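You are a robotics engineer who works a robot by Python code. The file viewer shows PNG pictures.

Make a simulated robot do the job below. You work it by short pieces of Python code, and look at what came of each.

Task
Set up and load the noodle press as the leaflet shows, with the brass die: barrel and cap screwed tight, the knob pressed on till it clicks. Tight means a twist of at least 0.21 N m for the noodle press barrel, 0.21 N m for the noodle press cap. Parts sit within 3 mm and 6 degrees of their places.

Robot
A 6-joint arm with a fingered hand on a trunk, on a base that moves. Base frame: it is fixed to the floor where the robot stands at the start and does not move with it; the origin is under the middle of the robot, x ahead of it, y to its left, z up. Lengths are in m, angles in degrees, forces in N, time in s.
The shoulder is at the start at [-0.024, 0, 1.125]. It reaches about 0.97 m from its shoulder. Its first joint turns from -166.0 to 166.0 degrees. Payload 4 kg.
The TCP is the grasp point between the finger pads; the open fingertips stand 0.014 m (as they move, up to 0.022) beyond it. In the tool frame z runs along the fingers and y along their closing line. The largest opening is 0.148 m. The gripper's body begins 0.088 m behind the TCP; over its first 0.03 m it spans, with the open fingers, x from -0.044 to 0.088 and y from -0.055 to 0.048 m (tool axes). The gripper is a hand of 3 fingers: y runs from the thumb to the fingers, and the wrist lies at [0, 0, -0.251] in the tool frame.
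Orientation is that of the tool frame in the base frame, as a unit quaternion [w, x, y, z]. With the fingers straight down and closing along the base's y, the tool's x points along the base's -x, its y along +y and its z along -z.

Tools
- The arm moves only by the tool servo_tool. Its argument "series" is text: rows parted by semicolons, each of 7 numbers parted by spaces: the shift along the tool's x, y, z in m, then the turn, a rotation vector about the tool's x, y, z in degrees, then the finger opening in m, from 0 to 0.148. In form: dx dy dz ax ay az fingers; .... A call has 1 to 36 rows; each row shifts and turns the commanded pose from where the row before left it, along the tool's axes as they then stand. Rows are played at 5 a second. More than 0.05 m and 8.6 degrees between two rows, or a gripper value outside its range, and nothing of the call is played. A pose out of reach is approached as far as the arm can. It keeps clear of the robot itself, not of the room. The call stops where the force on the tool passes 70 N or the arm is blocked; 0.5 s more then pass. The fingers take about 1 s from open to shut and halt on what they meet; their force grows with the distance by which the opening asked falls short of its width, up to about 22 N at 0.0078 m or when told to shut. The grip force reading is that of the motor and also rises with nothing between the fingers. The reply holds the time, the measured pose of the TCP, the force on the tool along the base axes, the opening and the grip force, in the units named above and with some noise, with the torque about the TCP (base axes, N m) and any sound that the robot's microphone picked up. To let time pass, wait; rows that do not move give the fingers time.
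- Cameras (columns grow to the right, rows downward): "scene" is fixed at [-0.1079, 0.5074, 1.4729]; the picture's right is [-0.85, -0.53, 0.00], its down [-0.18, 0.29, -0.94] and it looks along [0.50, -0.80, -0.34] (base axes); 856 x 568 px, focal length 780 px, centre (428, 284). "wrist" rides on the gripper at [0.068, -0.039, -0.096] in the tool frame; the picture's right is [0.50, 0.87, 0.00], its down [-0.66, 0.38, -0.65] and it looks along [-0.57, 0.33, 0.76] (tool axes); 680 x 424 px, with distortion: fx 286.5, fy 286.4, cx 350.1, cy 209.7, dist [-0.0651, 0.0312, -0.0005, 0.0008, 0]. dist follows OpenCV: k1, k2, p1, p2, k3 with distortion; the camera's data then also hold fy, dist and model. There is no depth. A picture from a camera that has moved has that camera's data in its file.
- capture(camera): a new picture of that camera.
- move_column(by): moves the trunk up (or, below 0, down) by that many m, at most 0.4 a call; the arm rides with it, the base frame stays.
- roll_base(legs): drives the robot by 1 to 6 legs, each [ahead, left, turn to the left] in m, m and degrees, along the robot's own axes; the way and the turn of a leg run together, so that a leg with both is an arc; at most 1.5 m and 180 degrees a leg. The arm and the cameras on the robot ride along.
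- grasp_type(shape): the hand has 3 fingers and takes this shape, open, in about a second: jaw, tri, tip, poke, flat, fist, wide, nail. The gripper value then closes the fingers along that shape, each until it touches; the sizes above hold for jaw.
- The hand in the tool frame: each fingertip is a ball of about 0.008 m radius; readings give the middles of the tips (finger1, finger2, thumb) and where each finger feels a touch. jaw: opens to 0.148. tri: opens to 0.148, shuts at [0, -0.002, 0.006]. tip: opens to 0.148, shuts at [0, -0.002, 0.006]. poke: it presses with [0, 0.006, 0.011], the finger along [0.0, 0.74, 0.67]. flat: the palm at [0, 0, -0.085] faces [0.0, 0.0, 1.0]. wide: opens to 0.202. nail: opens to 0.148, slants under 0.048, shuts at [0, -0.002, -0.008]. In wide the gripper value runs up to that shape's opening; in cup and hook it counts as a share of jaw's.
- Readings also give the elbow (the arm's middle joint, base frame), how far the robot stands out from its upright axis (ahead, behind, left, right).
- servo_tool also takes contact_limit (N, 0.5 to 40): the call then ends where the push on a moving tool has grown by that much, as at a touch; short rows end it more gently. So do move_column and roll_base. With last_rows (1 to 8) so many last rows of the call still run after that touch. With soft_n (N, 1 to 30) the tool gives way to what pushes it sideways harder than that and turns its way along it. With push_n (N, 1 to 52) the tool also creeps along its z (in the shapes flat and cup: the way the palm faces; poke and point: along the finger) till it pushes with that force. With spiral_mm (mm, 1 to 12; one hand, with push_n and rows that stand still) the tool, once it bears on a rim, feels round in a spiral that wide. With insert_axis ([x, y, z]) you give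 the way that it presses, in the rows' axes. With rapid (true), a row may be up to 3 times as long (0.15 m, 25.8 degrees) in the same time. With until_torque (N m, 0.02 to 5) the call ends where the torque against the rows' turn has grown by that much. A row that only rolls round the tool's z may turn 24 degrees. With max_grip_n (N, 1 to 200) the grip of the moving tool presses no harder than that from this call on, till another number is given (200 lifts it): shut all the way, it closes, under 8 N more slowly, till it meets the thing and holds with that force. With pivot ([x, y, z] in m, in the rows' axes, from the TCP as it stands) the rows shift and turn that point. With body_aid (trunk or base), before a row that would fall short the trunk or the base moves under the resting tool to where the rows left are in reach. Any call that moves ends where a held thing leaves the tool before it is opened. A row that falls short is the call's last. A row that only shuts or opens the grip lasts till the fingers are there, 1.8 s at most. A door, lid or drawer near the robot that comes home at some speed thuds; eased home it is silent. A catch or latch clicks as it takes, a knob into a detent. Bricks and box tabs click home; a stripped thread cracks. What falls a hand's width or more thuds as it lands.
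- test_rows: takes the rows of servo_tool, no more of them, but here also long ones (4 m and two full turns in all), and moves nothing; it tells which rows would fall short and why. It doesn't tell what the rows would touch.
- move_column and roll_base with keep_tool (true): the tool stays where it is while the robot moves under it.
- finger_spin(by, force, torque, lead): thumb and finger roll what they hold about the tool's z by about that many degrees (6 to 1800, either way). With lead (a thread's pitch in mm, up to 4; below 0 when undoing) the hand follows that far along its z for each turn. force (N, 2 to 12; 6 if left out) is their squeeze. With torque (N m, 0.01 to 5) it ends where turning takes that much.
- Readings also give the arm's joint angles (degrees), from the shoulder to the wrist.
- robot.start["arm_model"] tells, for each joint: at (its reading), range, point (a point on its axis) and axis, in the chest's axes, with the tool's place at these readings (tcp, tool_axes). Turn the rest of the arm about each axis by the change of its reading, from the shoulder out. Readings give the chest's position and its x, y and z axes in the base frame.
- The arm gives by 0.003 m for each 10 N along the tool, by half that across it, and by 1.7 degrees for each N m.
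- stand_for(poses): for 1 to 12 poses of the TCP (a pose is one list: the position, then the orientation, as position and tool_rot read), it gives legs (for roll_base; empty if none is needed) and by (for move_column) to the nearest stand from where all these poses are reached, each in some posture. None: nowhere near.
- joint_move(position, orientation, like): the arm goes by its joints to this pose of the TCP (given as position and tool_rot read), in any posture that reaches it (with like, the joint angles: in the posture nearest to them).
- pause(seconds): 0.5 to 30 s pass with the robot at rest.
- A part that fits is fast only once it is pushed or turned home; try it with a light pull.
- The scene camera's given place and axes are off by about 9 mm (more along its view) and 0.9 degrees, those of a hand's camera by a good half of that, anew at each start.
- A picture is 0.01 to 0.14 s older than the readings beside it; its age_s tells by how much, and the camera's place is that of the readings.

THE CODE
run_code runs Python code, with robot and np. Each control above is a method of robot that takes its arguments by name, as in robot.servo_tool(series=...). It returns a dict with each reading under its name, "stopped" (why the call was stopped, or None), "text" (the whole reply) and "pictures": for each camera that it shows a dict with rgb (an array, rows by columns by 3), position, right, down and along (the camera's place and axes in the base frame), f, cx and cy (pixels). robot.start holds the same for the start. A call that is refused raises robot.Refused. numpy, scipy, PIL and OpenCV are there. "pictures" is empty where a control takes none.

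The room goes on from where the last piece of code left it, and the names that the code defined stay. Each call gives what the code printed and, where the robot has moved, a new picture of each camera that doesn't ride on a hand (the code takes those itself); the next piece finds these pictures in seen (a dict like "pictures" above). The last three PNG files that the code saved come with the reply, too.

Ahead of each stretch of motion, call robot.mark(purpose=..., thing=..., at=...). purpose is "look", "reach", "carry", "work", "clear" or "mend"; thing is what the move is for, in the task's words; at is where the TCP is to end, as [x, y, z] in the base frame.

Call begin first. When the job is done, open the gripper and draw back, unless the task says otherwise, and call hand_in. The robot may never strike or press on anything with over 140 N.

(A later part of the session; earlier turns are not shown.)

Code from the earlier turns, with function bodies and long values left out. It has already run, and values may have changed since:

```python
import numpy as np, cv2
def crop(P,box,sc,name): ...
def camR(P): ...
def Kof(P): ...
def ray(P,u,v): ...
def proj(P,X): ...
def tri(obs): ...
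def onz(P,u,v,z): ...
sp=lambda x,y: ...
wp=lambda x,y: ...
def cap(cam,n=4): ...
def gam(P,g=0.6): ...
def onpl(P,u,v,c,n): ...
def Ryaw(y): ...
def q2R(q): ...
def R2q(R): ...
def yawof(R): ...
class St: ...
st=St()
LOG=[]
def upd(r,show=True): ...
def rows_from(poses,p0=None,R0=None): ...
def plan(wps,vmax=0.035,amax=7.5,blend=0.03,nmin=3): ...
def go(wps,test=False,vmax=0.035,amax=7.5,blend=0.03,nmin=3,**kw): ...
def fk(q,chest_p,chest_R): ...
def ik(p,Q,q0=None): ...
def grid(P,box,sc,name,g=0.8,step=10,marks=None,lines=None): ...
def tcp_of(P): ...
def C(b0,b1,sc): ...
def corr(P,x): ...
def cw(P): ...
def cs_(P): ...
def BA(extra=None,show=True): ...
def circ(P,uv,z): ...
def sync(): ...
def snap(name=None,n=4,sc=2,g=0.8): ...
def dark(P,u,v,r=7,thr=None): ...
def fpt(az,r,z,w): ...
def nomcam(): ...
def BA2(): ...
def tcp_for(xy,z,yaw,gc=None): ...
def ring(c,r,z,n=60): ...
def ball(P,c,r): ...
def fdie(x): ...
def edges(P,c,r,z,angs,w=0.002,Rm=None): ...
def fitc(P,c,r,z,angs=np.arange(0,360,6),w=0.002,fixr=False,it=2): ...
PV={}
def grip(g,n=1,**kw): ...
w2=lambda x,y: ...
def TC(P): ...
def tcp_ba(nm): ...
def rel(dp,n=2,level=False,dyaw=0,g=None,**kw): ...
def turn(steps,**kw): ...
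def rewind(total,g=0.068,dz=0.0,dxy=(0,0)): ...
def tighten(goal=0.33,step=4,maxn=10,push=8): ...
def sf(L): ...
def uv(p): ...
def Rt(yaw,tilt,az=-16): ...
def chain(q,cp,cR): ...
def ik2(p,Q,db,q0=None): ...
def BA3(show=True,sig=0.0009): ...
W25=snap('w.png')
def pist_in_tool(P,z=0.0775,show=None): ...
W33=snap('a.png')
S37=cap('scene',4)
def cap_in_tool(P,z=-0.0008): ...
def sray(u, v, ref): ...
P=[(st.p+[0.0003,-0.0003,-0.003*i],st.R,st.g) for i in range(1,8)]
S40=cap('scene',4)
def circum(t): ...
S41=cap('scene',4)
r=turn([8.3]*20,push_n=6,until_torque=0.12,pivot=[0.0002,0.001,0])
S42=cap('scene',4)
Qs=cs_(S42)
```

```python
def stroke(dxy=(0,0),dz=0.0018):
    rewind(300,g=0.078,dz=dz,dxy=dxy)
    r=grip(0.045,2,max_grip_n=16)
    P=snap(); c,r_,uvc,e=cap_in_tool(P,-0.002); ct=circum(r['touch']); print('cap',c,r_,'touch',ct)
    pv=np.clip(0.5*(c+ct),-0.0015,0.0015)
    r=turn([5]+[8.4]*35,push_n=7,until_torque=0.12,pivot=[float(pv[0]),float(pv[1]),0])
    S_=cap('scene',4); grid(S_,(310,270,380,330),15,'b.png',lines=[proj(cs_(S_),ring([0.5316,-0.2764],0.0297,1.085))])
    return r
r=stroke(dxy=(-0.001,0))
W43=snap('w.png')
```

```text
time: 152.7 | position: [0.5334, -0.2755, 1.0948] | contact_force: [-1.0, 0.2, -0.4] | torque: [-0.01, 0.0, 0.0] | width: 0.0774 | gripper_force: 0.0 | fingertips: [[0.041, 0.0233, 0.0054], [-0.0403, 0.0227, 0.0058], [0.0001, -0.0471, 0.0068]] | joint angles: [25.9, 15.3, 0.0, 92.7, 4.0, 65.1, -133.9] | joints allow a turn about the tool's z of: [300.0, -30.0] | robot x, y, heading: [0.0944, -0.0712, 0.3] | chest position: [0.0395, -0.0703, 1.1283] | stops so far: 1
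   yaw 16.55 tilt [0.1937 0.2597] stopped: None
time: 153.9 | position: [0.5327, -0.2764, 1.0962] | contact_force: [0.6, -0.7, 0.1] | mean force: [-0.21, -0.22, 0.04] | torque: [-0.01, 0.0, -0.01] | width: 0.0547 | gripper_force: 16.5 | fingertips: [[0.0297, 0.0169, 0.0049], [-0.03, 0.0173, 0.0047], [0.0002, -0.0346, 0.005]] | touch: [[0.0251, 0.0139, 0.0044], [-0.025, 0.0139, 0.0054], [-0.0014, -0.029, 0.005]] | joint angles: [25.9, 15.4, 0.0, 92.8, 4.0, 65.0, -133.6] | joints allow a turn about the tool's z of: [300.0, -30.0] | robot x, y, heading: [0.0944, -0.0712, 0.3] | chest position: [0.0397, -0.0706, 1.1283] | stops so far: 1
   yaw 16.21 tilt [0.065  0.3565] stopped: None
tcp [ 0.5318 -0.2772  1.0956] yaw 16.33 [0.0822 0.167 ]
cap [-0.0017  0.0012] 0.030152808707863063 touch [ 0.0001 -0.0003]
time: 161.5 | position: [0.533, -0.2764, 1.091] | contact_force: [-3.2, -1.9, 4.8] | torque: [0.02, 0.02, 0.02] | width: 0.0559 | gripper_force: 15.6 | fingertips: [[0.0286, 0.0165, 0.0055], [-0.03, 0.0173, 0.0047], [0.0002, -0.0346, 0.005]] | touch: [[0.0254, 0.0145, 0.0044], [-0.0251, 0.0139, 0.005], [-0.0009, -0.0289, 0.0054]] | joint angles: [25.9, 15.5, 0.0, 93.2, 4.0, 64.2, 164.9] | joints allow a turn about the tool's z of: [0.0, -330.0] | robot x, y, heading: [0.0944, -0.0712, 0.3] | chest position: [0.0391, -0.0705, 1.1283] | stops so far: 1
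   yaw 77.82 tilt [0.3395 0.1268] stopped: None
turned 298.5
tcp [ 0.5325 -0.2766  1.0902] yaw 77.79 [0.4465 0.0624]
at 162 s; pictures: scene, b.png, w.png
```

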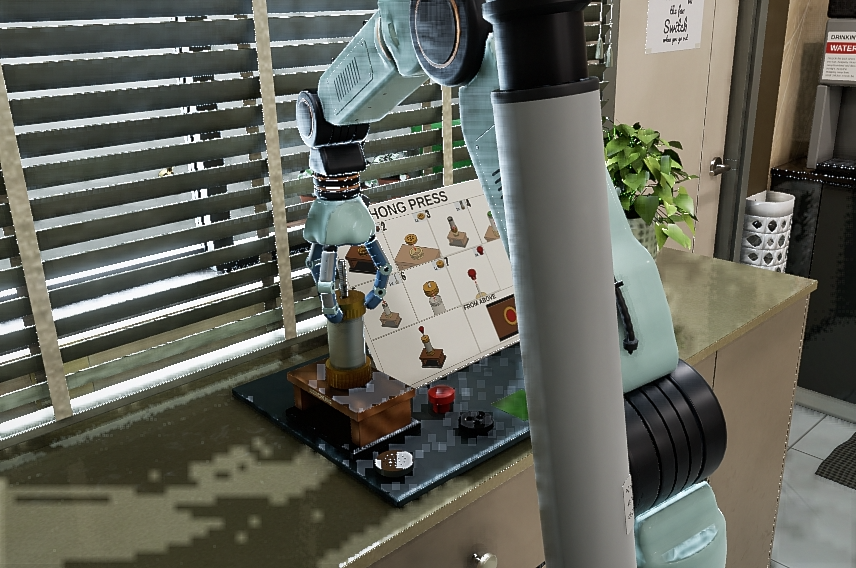

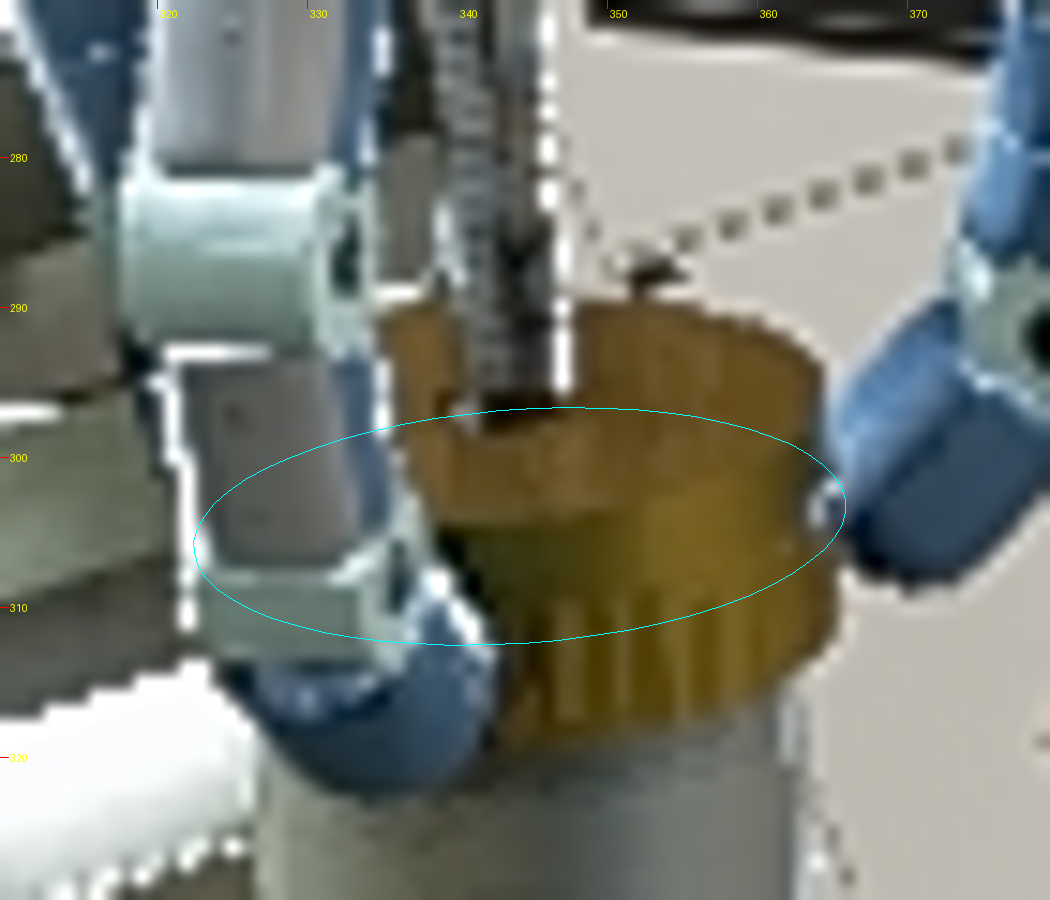

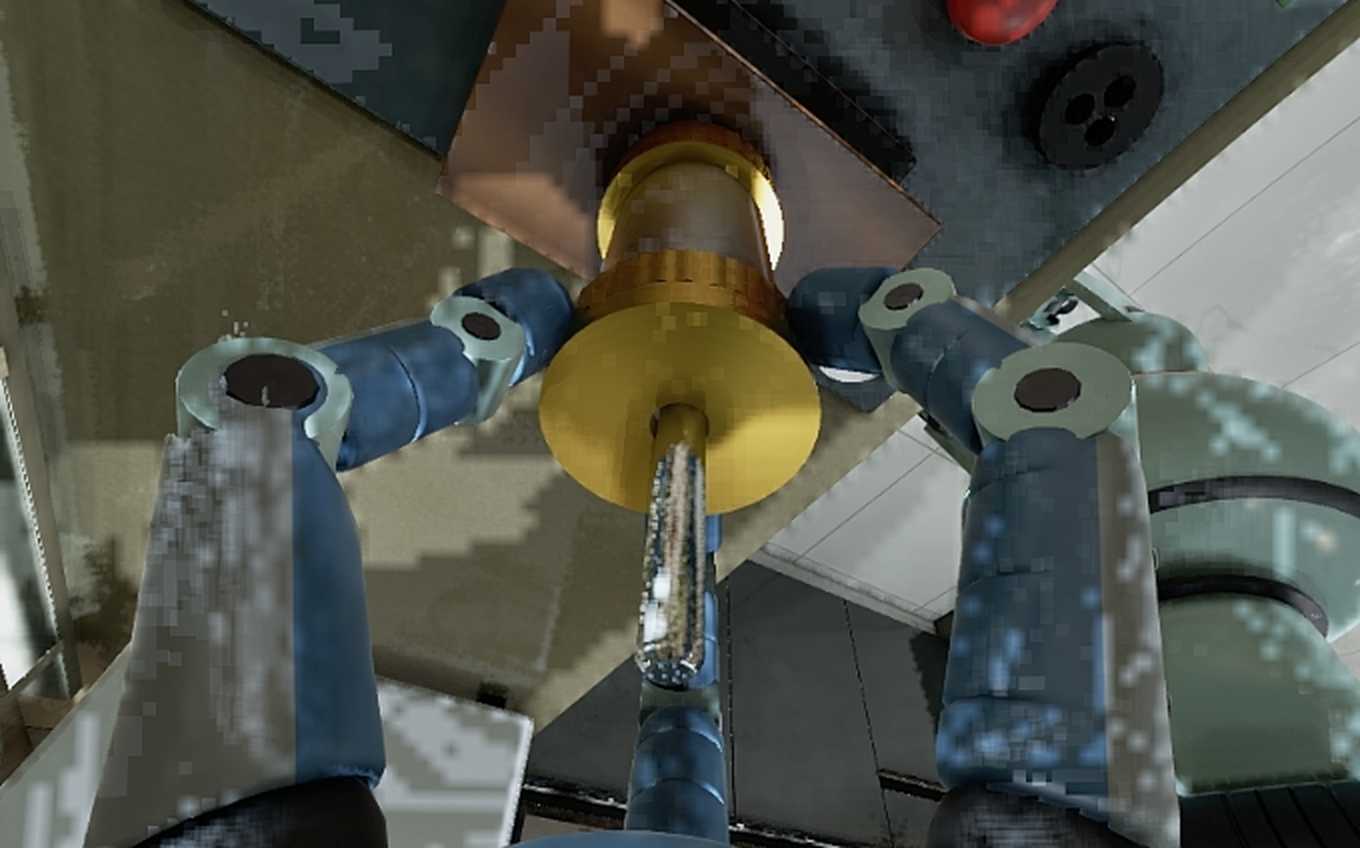

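```python
r=stroke(dxy=(-0.0006,-0.0003),dz=0.004)
W44=snap('w.png')
```

```text
time: 165.8 | position: [0.5326, -0.2767, 1.0932] | contact_force: [0.7, 0.0, -0.4] | torque: [0.03, -0.01, 0.01] | width: 0.0778 | gripper_force: 0.0 | fingertips: [[0.0408, 0.0232, 0.0063], [-0.041, 0.0245, 0.0057], [0.0004, -0.0468, 0.0058]] | joint angles: [26.0, 15.5, 0.0, 92.9, 4.0, 64.8, -134.9] | joints allow a turn about the tool's z of: [300.0, -30.0] | robot x, y, heading: [0.0945, -0.0712, 0.3] | chest position: [0.0396, -0.0705, 1.1283] | stops so far: 1
   yaw 17.38 tilt [0.0787 0.244 ] stopped: None
time: 167.0 | position: [0.5329, -0.2758, 1.0932] | contact_force: [-0.3, -0.4, 1.3] | mean force: [0.1, 0.0, -0.15] | torque: [-0.05, -0.03, 0.0] | width: 0.0528 | gripper_force: 16.3 | fingertips: [[0.0295, 0.018, 0.0065], [-0.0299, 0.0177, 0.006], [-0.0005, -0.0347, 0.0063]] | touch: [[0.0266, 0.0146, 0.0055], [-0.0254, 0.015, 0.0046], [0.0012, -0.0284, 0.0068]] | joint angles: [25.9, 15.6, 0.0, 92.9, 4.0, 64.7, -134.6] | joints allow a turn about the tool's z of: [300.0, -30.0] | robot x, y, heading: [0.0944, -0.0712, 0.3] | chest position: [0.0397, -0.0705, 1.1283] | stops so far: 1
   yaw 17.25 tilt [0.0789 0.2437] stopped: None
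tcp [ 0.5328 -0.2767  1.0922] yaw 17.29 [0.1286 0.2052]
cap [-0.0014  0.0018] 0.03006917895234689 touch [0.0005 0.001 ]
time: 174.7 | position: [0.5337, -0.2773, 1.0882] | contact_force: [-1.4, -1.6, 6.3] | torque: [-0.04, 0.02, 0.02] | width: 0.0538 | gripper_force: 16.2 | fingertips: [[0.0303, 0.0165, 0.0056], [-0.0283, 0.0169, 0.0052], [-0.0005, -0.0347, 0.0063]] | touch: [[0.0259, 0.0134, 0.0046], [-0.0251, 0.0143, 0.0043], [0.0011, -0.0293, 0.0053]] | joint angles: [25.7, 15.7, 0.0, 93.3, 3.9, 63.9, 164.6] | joints allow a turn about the tool's z of: [0.0, -330.0] | robot x, y, heading: [0.0945, -0.0712, 0.3] | chest position: [0.0394, -0.0702, 1.1293] | stops so far: 1
   yaw 78.23 tilt [0.339 0.128] stopped: None
turned 299.2
tcp [ 0.5314 -0.2755  1.0892] yaw 78.19 [0.3849 0.0658]
at 175 s; pictures: scene, b.png, w.png
```

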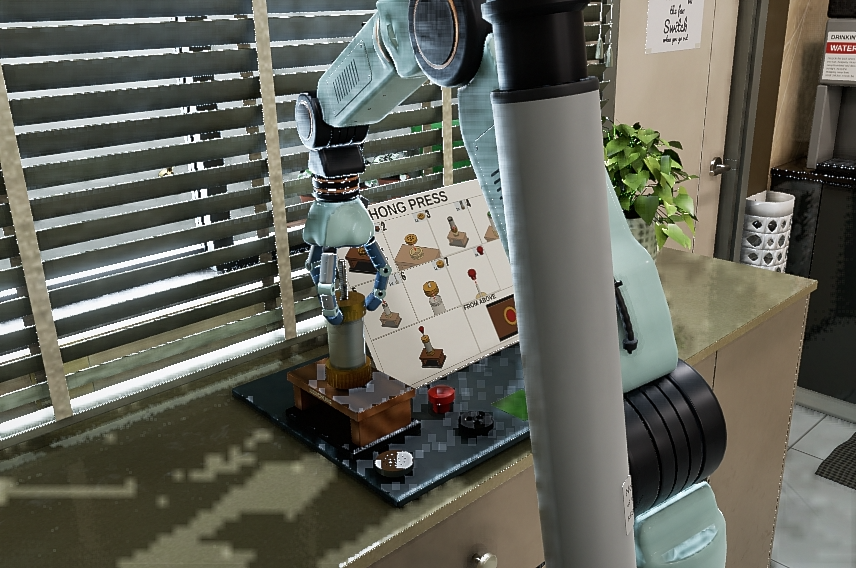

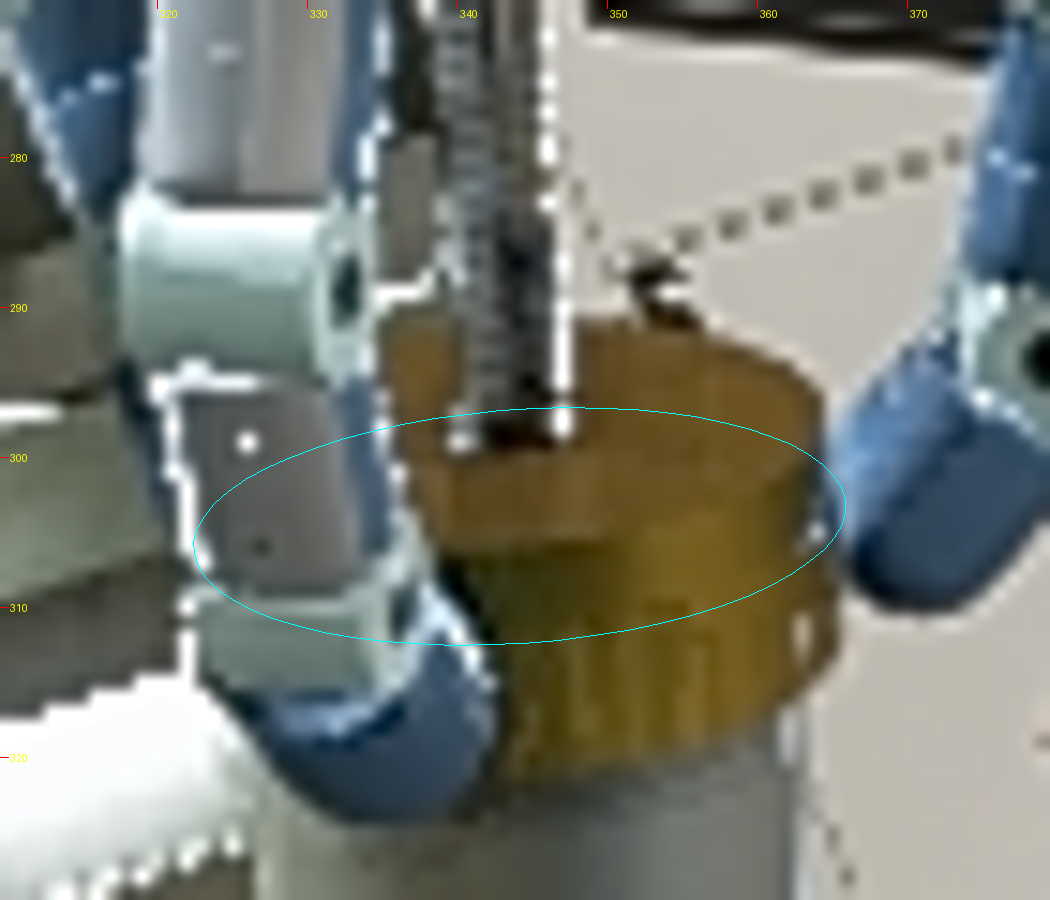

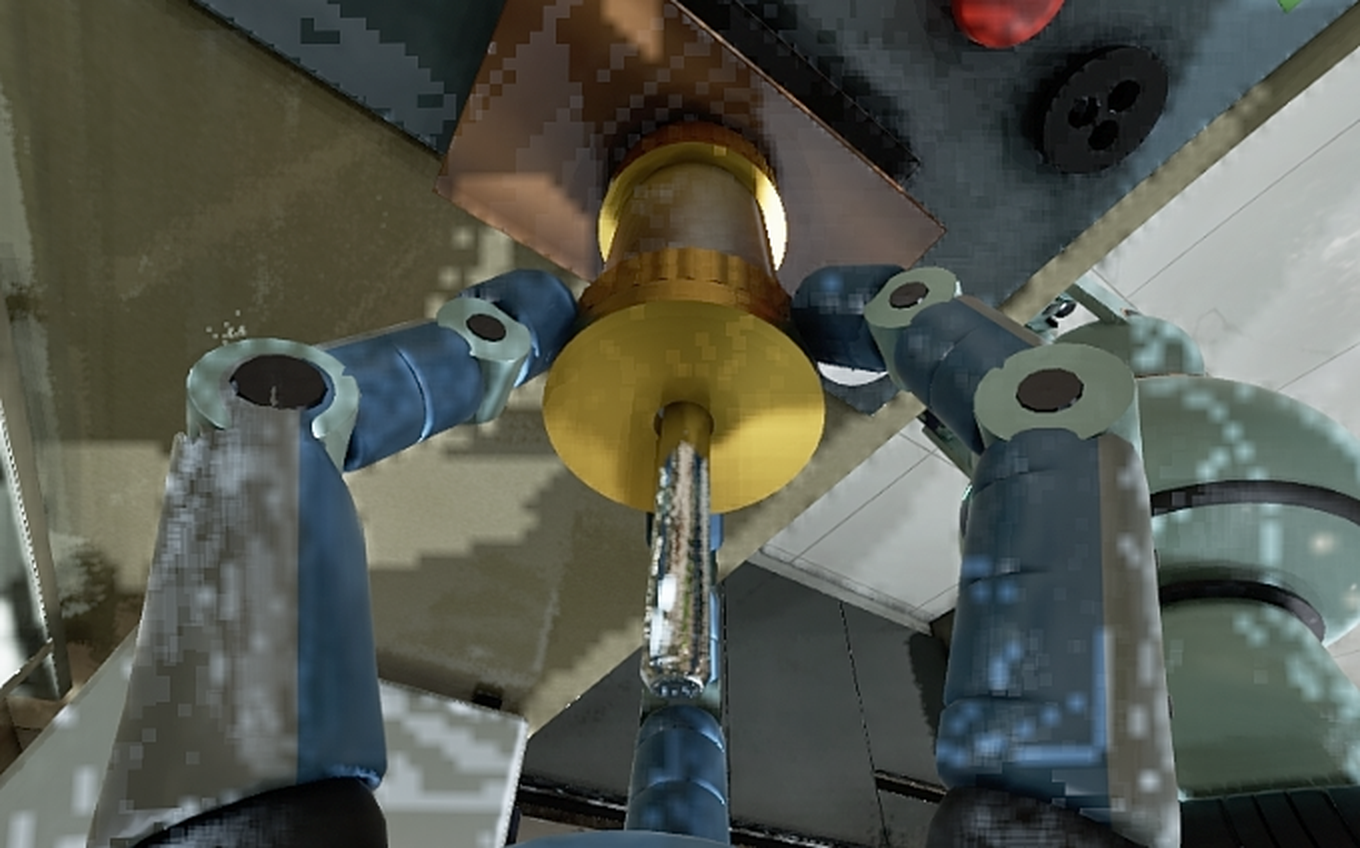

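```python
r=stroke(dxy=(-0.0003,-0.0002),dz=0.004)
W45=snap('w.png')
```

```text
time: 179.0 | position: [0.5344, -0.2759, 1.0892] | contact_force: [-0.2, -0.1, -0.2] | torque: [0.01, -0.02, 0.0] | width: 0.0779 | gripper_force: 0.1 | fingertips: [[0.0416, 0.0228, 0.0056], [-0.0404, 0.0243, 0.005], [0.0006, -0.0464, 0.0051]] | joint angles: [25.7, 15.9, 0.0, 93.0, 4.0, 64.3, -135.9] | joints allow a turn about the tool's z of: [300.0, -30.0] | robot x, y, heading: [0.0944, -0.0712, 0.3] | chest position: [0.0399, -0.0702, 1.1293] | stops so far: 1
   yaw 18.64 tilt [0.0574 0.3577] stopped: None
time: 180.5 | position: [0.5341, -0.2761, 1.0888] | contact_force: [-0.9, -1.0, -0.3] | mean force: [-0.55, -0.4, -0.1] | torque: [-0.05, 0.05, 0.0] | width: 0.0557 | gripper_force: 16.2 | fingertips: [[0.0309, 0.0168, 0.0049], [-0.0289, 0.017, 0.005], [-0.0002, -0.0335, 0.0049]] | touch: [[0.0264, 0.015, 0.005], [-0.024, 0.0147, 0.0048], [-0.0006, -0.0289, 0.0062]] | joint angles: [25.8, 15.8, 0.0, 93.1, 4.0, 64.3, -135.6] | joints allow a turn about the tool's z of: [300.0, -30.0] | robot x, y, heading: [0.0944, -0.0712, 0.3] | chest position: [0.0404, -0.0685, 1.1292] | stops so far: 1
   yaw 18.30 tilt [0.0767 0.2446] stopped: None
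tcp [ 0.533  -0.2764  1.0897] yaw 18.46 [0.1024 0.1769]
cap [-0.001   0.0016] 0.03042506737470387 touch [0.0013 0.0002]
time: 184.7 | position: [0.5327, -0.2763, 1.0889] | contact_force: [-1.0, 0.0, 0.8] | torque: [-0.08, 0.0, -0.21] | width: 0.0557 | gripper_force: 15.7 | fingertips: [[0.0287, 0.0183, 0.0052], [-0.0303, 0.0157, 0.005], [-0.0002, -0.0335, 0.0049]] | touch: [[0.0253, 0.0161, 0.005], [-0.0255, 0.0139, 0.0055], [-0.0002, -0.0293, 0.0051]] | joint angles: [25.6, 15.7, 0.0, 93.6, 3.4, 63.7, 3.2] | joints allow a turn about the tool's z of: [170.0, -170.0] | robot x, y, heading: [0.0945, -0.0711, 0.3] | chest position: [0.0402, -0.0683, 1.1291] | stops so far: 1 | stopped in row 19: the torque grew by the amount asked; the commanded pose is now the measured one
   yaw -120.00 tilt [ 0.1719 -0.2977] stopped: stopped in row 19: the torque grew by the amount asked; the commanded pose is now the measured one
turned 138.79999999999998
tcp [ 0.532 -0.276  1.087] yaw -120.04 [ 0.1363 -0.2273]
at 185 s; pictures: scene, b.png, w.png
```

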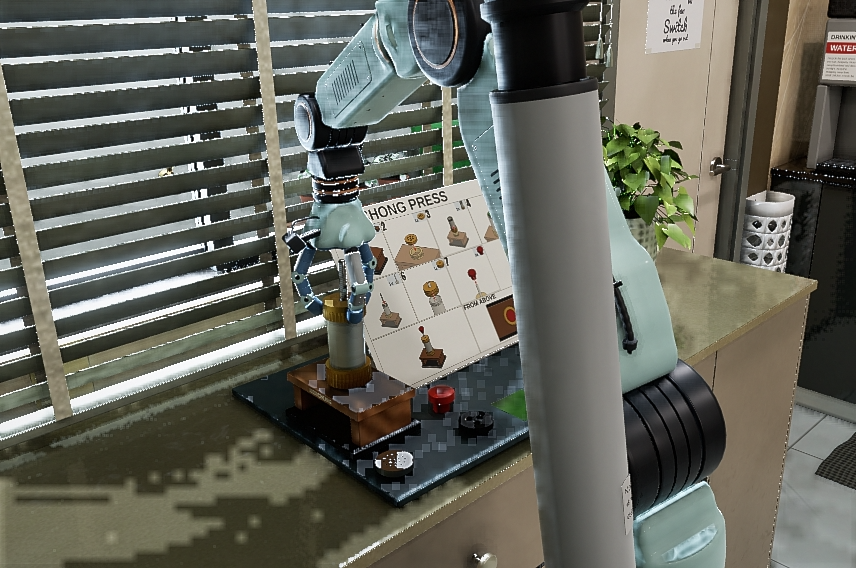

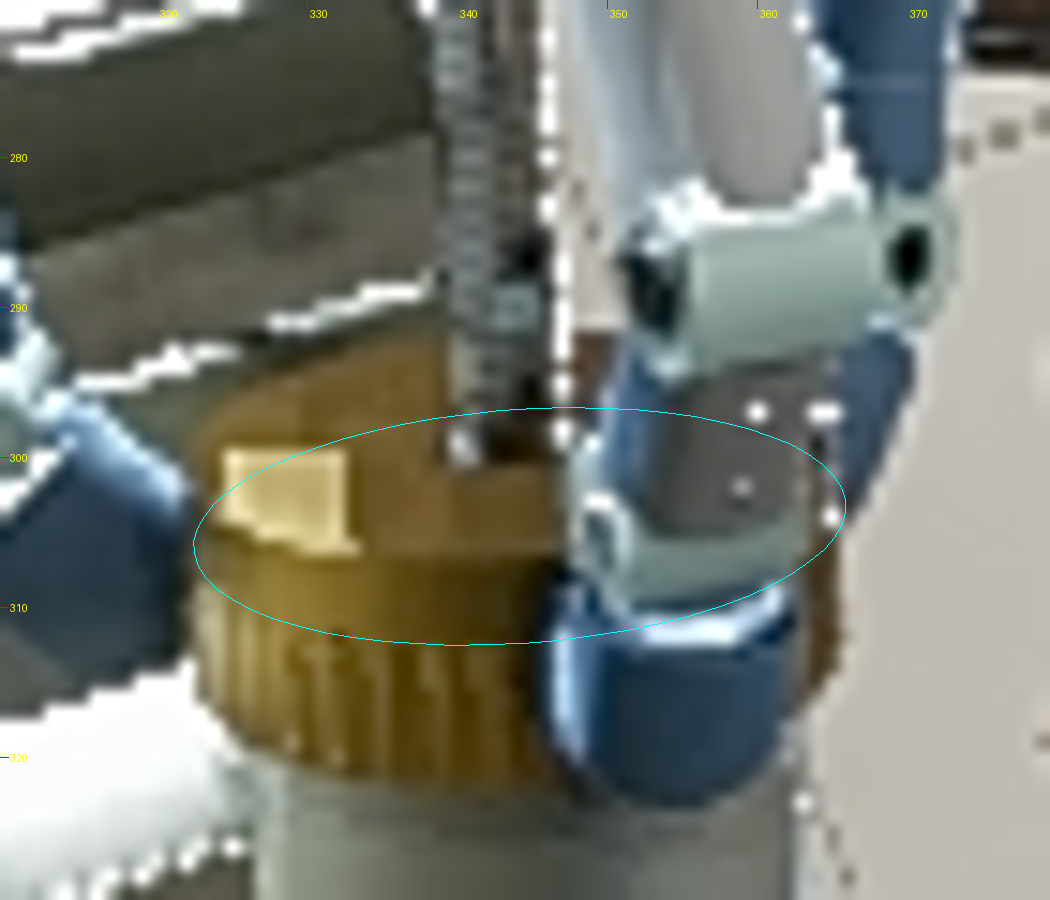

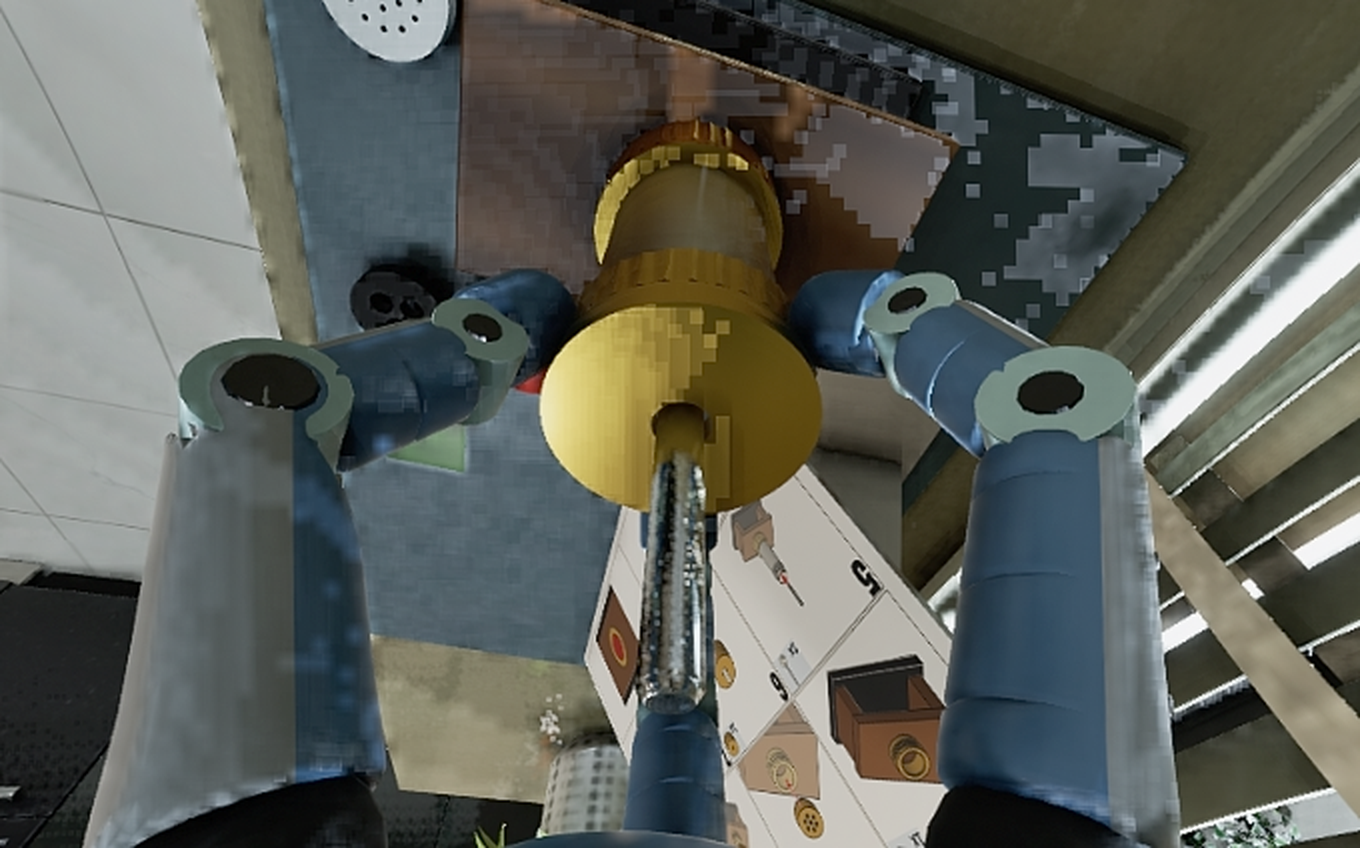

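```python
tighten(goal=0.34,step=4,maxn=10,push=8)
S46=cap('scene',4); W46=snap('w.png')
crop(np.hstack([gam(S37)[240:460,280:430],gam(S46)[240:460,280:430]]),(0,0,300,220),4.5,'c.png')
```

```text
7.1 [-0.04, -0.01, 0.07] [-2.1, -2.0, 7.6] [0.5326, -0.2768, 1.0879] None []
10.7 [0.1, 0.03, 0.25] [-3.9, -1.4, 7.2] [0.5323, -0.2773, 1.0877] None []
14.4 [0.07, 0.04, 0.37] [-1.6, -0.3, 6.5] [0.5325, -0.2769, 1.0877] None []
tcp [ 0.5304 -0.2768  1.0856] yaw -131.37 [ 0.1797 -0.356 ]
at 187 s; pictures: scene, w.png, c.png
```

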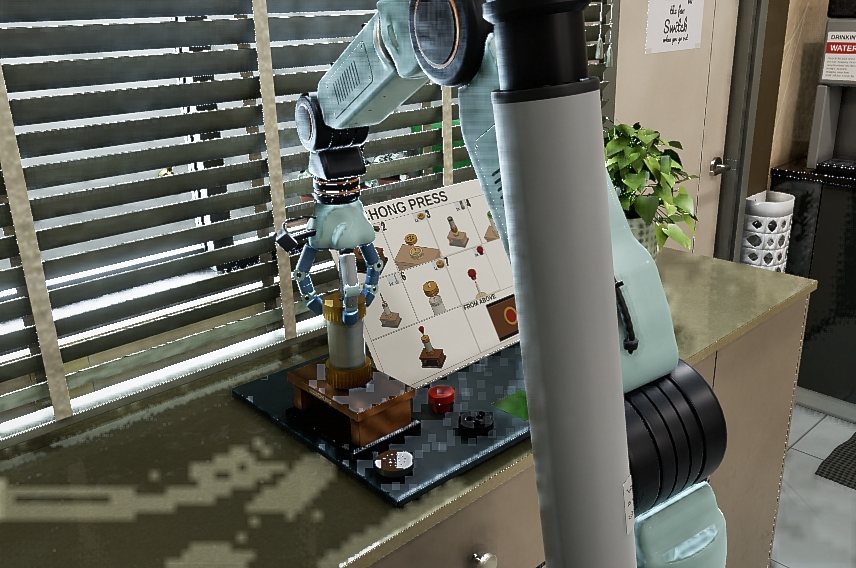

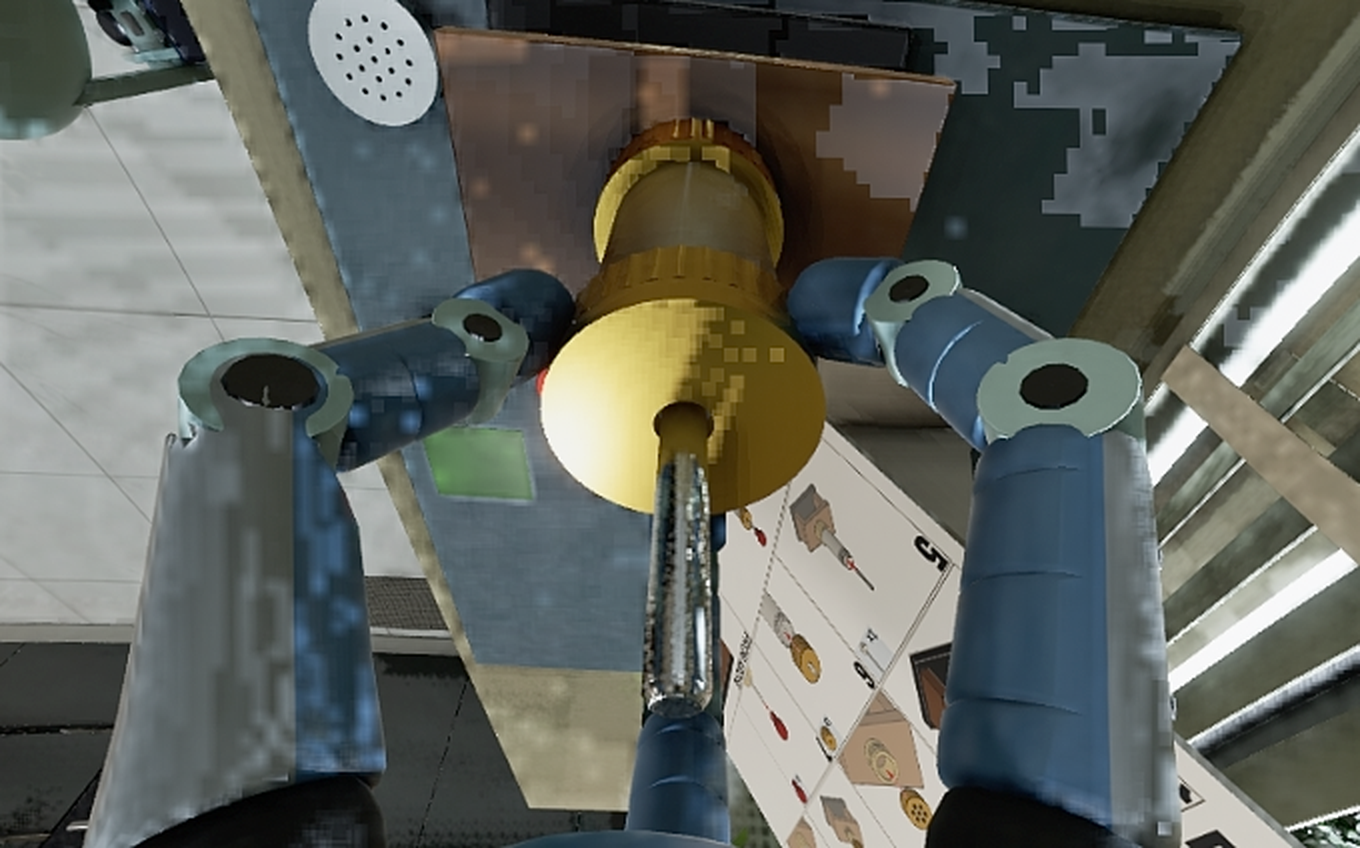

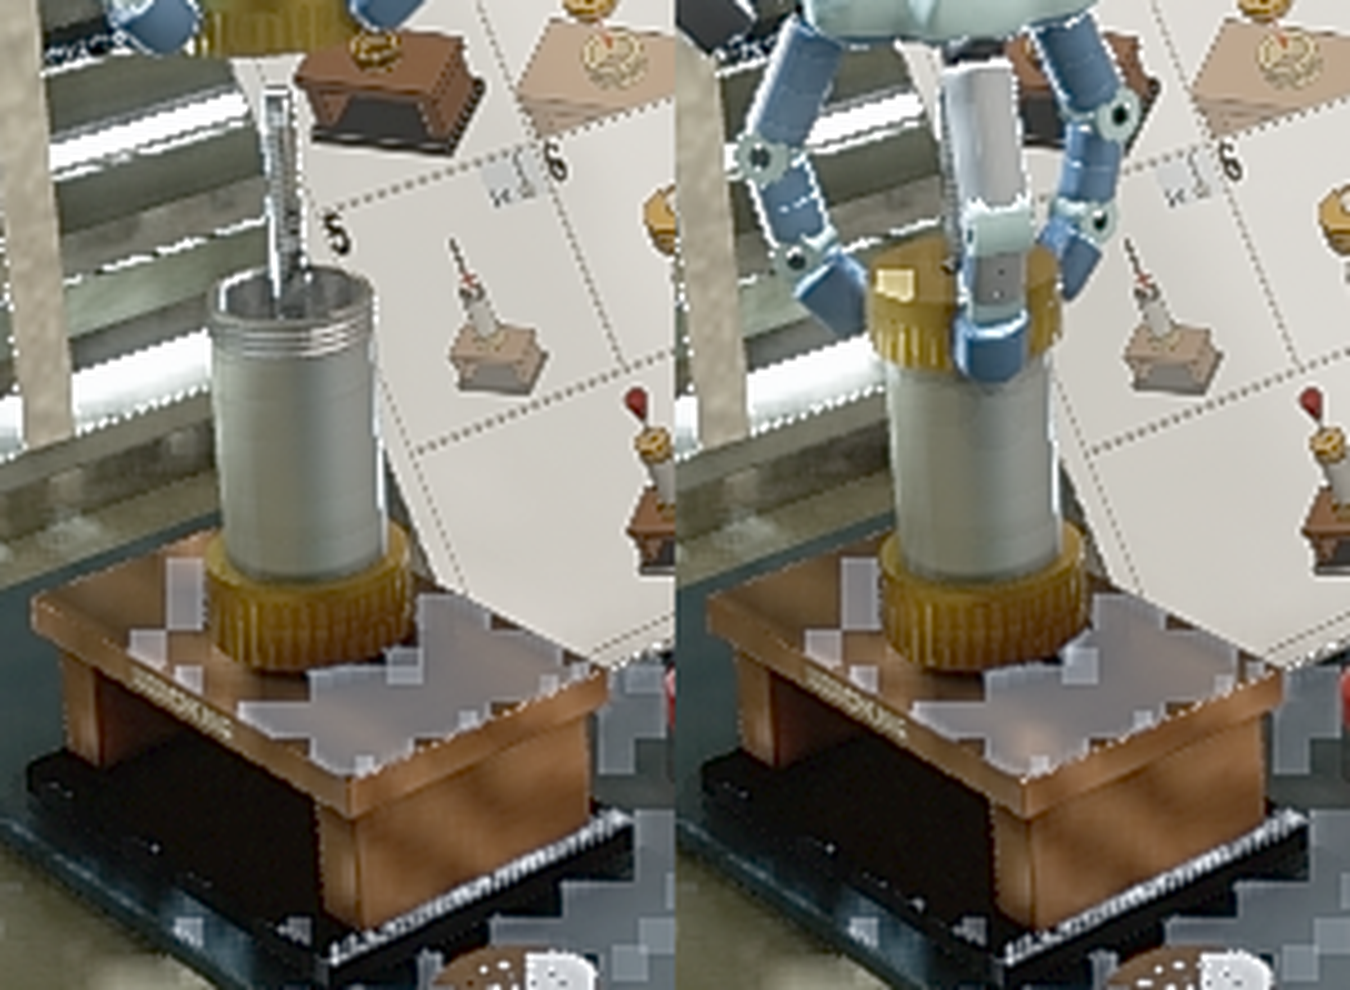

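```python
for nm,P_,q in [('W1',PV['W1'],(324,155)),('W25',cw(W25),w2(498,251)),('W33',cw(W33),w2(637,312))]:
    for z in (0.926,0.930):
        c,r_,uv_,e=fitc(P_,onz(P_,*q,z)[:2],0.020,z,w=0.003); print(nm,z,c,round(r_,4),len(uv_))
robot.mark(purpose='clear',thing='noodle press cap',at=[0.5325,-0.277,1.185])
st.g=0.078; st.yaw=-131
P=[(st.p.copy(),st.R.copy(),0.078)]+plan([((0.5322,-0.2765,1.183),-130,0.074)],vmax=0.03)
r=upd(robot.servo_tool(series=rows_from(P))); st.g=0.074; st.yaw=-130
W47=snap('w.png'); S47=cap('scene',4)
crop(gam(S47),(280,220,430,420),5,'s.png')
```

```text
W1 0.926 [ 0.444  -0.3778] 0.0196 32
W1 0.93 [ 0.4421 -0.3792] 0.0194 35
W25 0.926 [ 0.4427 -0.3807] 0.0193 34
W25 0.93 [ 0.4447 -0.3748] 0.0211 29
W33 0.926 [ 0.4439 -0.3788] 0.0191 33
W33 0.93 [ 0.4448 -0.3768] 0.0193 30
time: 190.6 | position: [0.5349, -0.2751, 1.1802] | contact_force: [-0.5, 0.4, 0.6] | torque: [0.02, -0.03, -0.02] | width: 0.0742 | gripper_force: 0.1 | fingertips: [[0.0386, 0.0227, 0.0057], [-0.0391, 0.0219, 0.006], [0.0001, -0.0451, 0.0067]] | joint angles: [26.2, 12.8, 0.0, 82.3, 3.5, 78.0, 14.2] | joints allow a turn about the tool's z of: [150.0, -180.0] | robot x, y, heading: [0.0944, -0.0712, 0.3] | chest position: [0.04, -0.0699, 1.1285] | stops so far: 1
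   yaw -130.82 tilt [ 0.2562 -0.0088] stopped: None
tcp [ 0.5331 -0.2755  1.1789] yaw -130.88 [0.1801 0.1088]
at 191 s; pictures: scene, w.png, s.png
```

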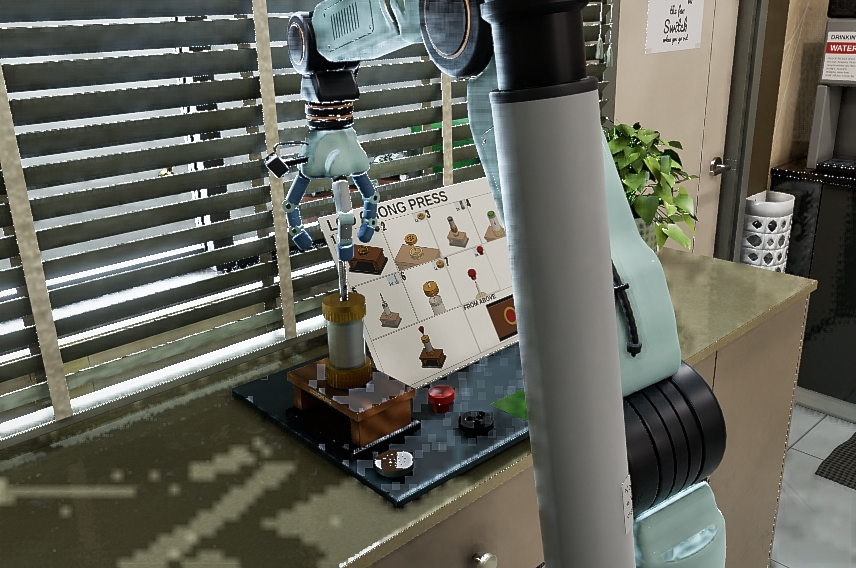

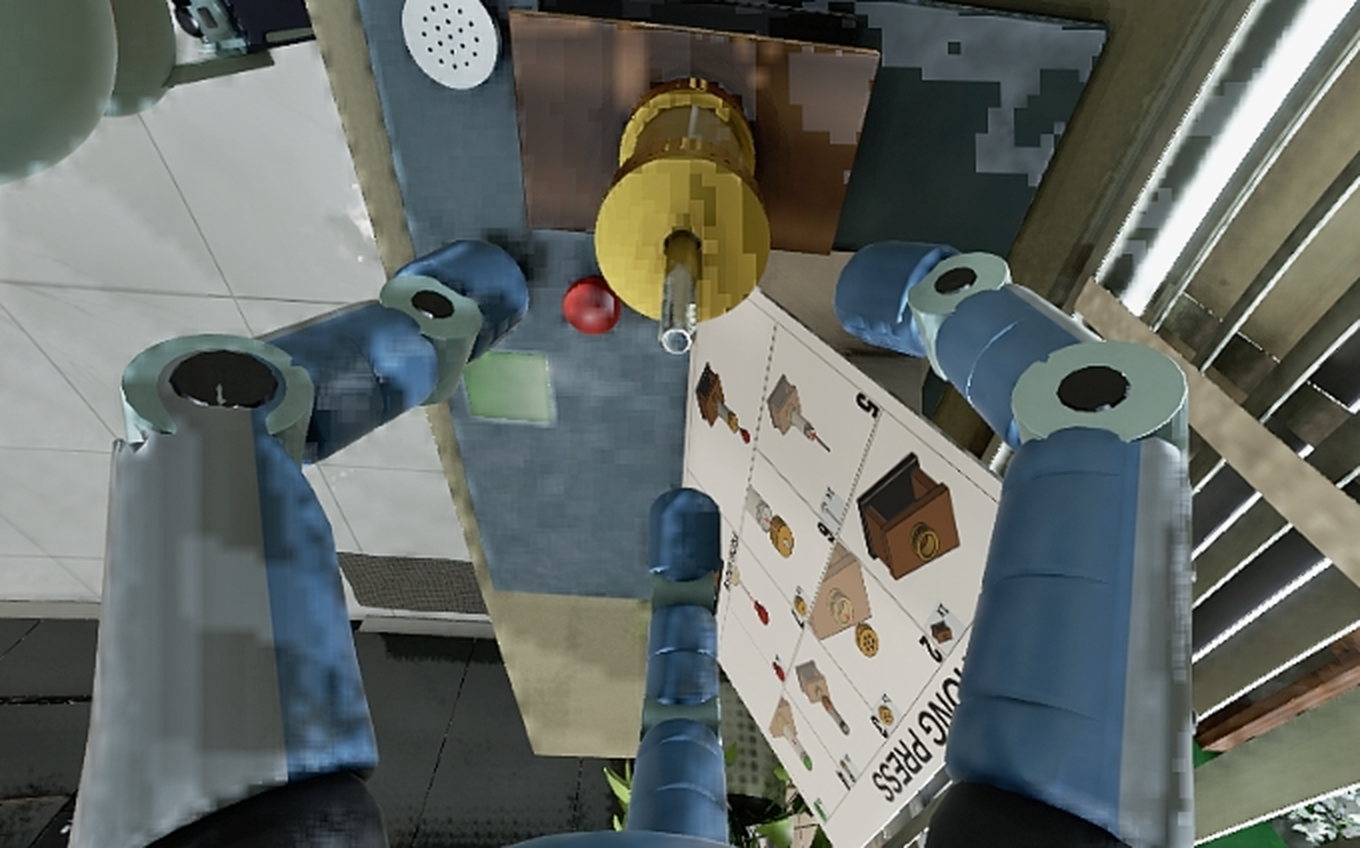

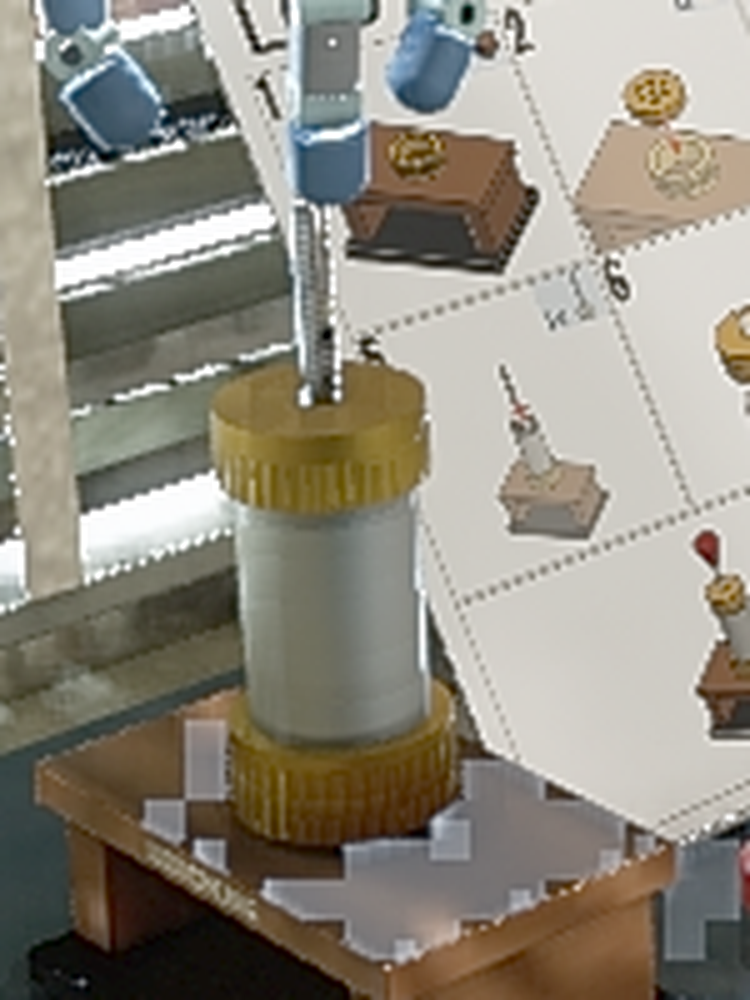

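```python
KN=np.array([0.4435,-0.3785])
robot.mark(purpose='reach',thing='knob',at=[0.4435,-0.3785,0.928])
r=go([((0.462,-0.358,1.18),-126,0.062),((*KN,1.11),-124,0.058),((*KN,0.958),-124,0.058)],vmax=0.03,blend=0.025)
W48=snap('w.png'); S48=cap('scene',4)
grid(S48,(410,350,480,425),13,'s.png')
```

```text
time: 193.8 | position: [0.4453, -0.378, 0.9581] | contact_force: [-0.1, 0.2, -0.3] | torque: [-0.03, 0.0, 0.0] | width: 0.0581 | gripper_force: 0.1 | fingertips: [[0.0316, 0.0193, 0.0061], [-0.0317, 0.0184, 0.005], [-0.0002, -0.037, 0.0053]] | joint angles: [40.8, 24.3, 0.0, 105.7, 7.2, 44.7, -11.7] | joints allow a turn about the tool's z of: [180.0, -160.0] | robot x, y, heading: [0.0944, -0.0712, 0.3] | chest position: [0.04, -0.0699, 1.1285] | stops so far: 1
   yaw -123.90 tilt [-0.209   0.1485] stopped: None
tcp [ 0.4457 -0.3801  0.9571] yaw -123.93 [-0.2004  0.3455]
at 194 s; pictures: scene, w.png, s.png
```

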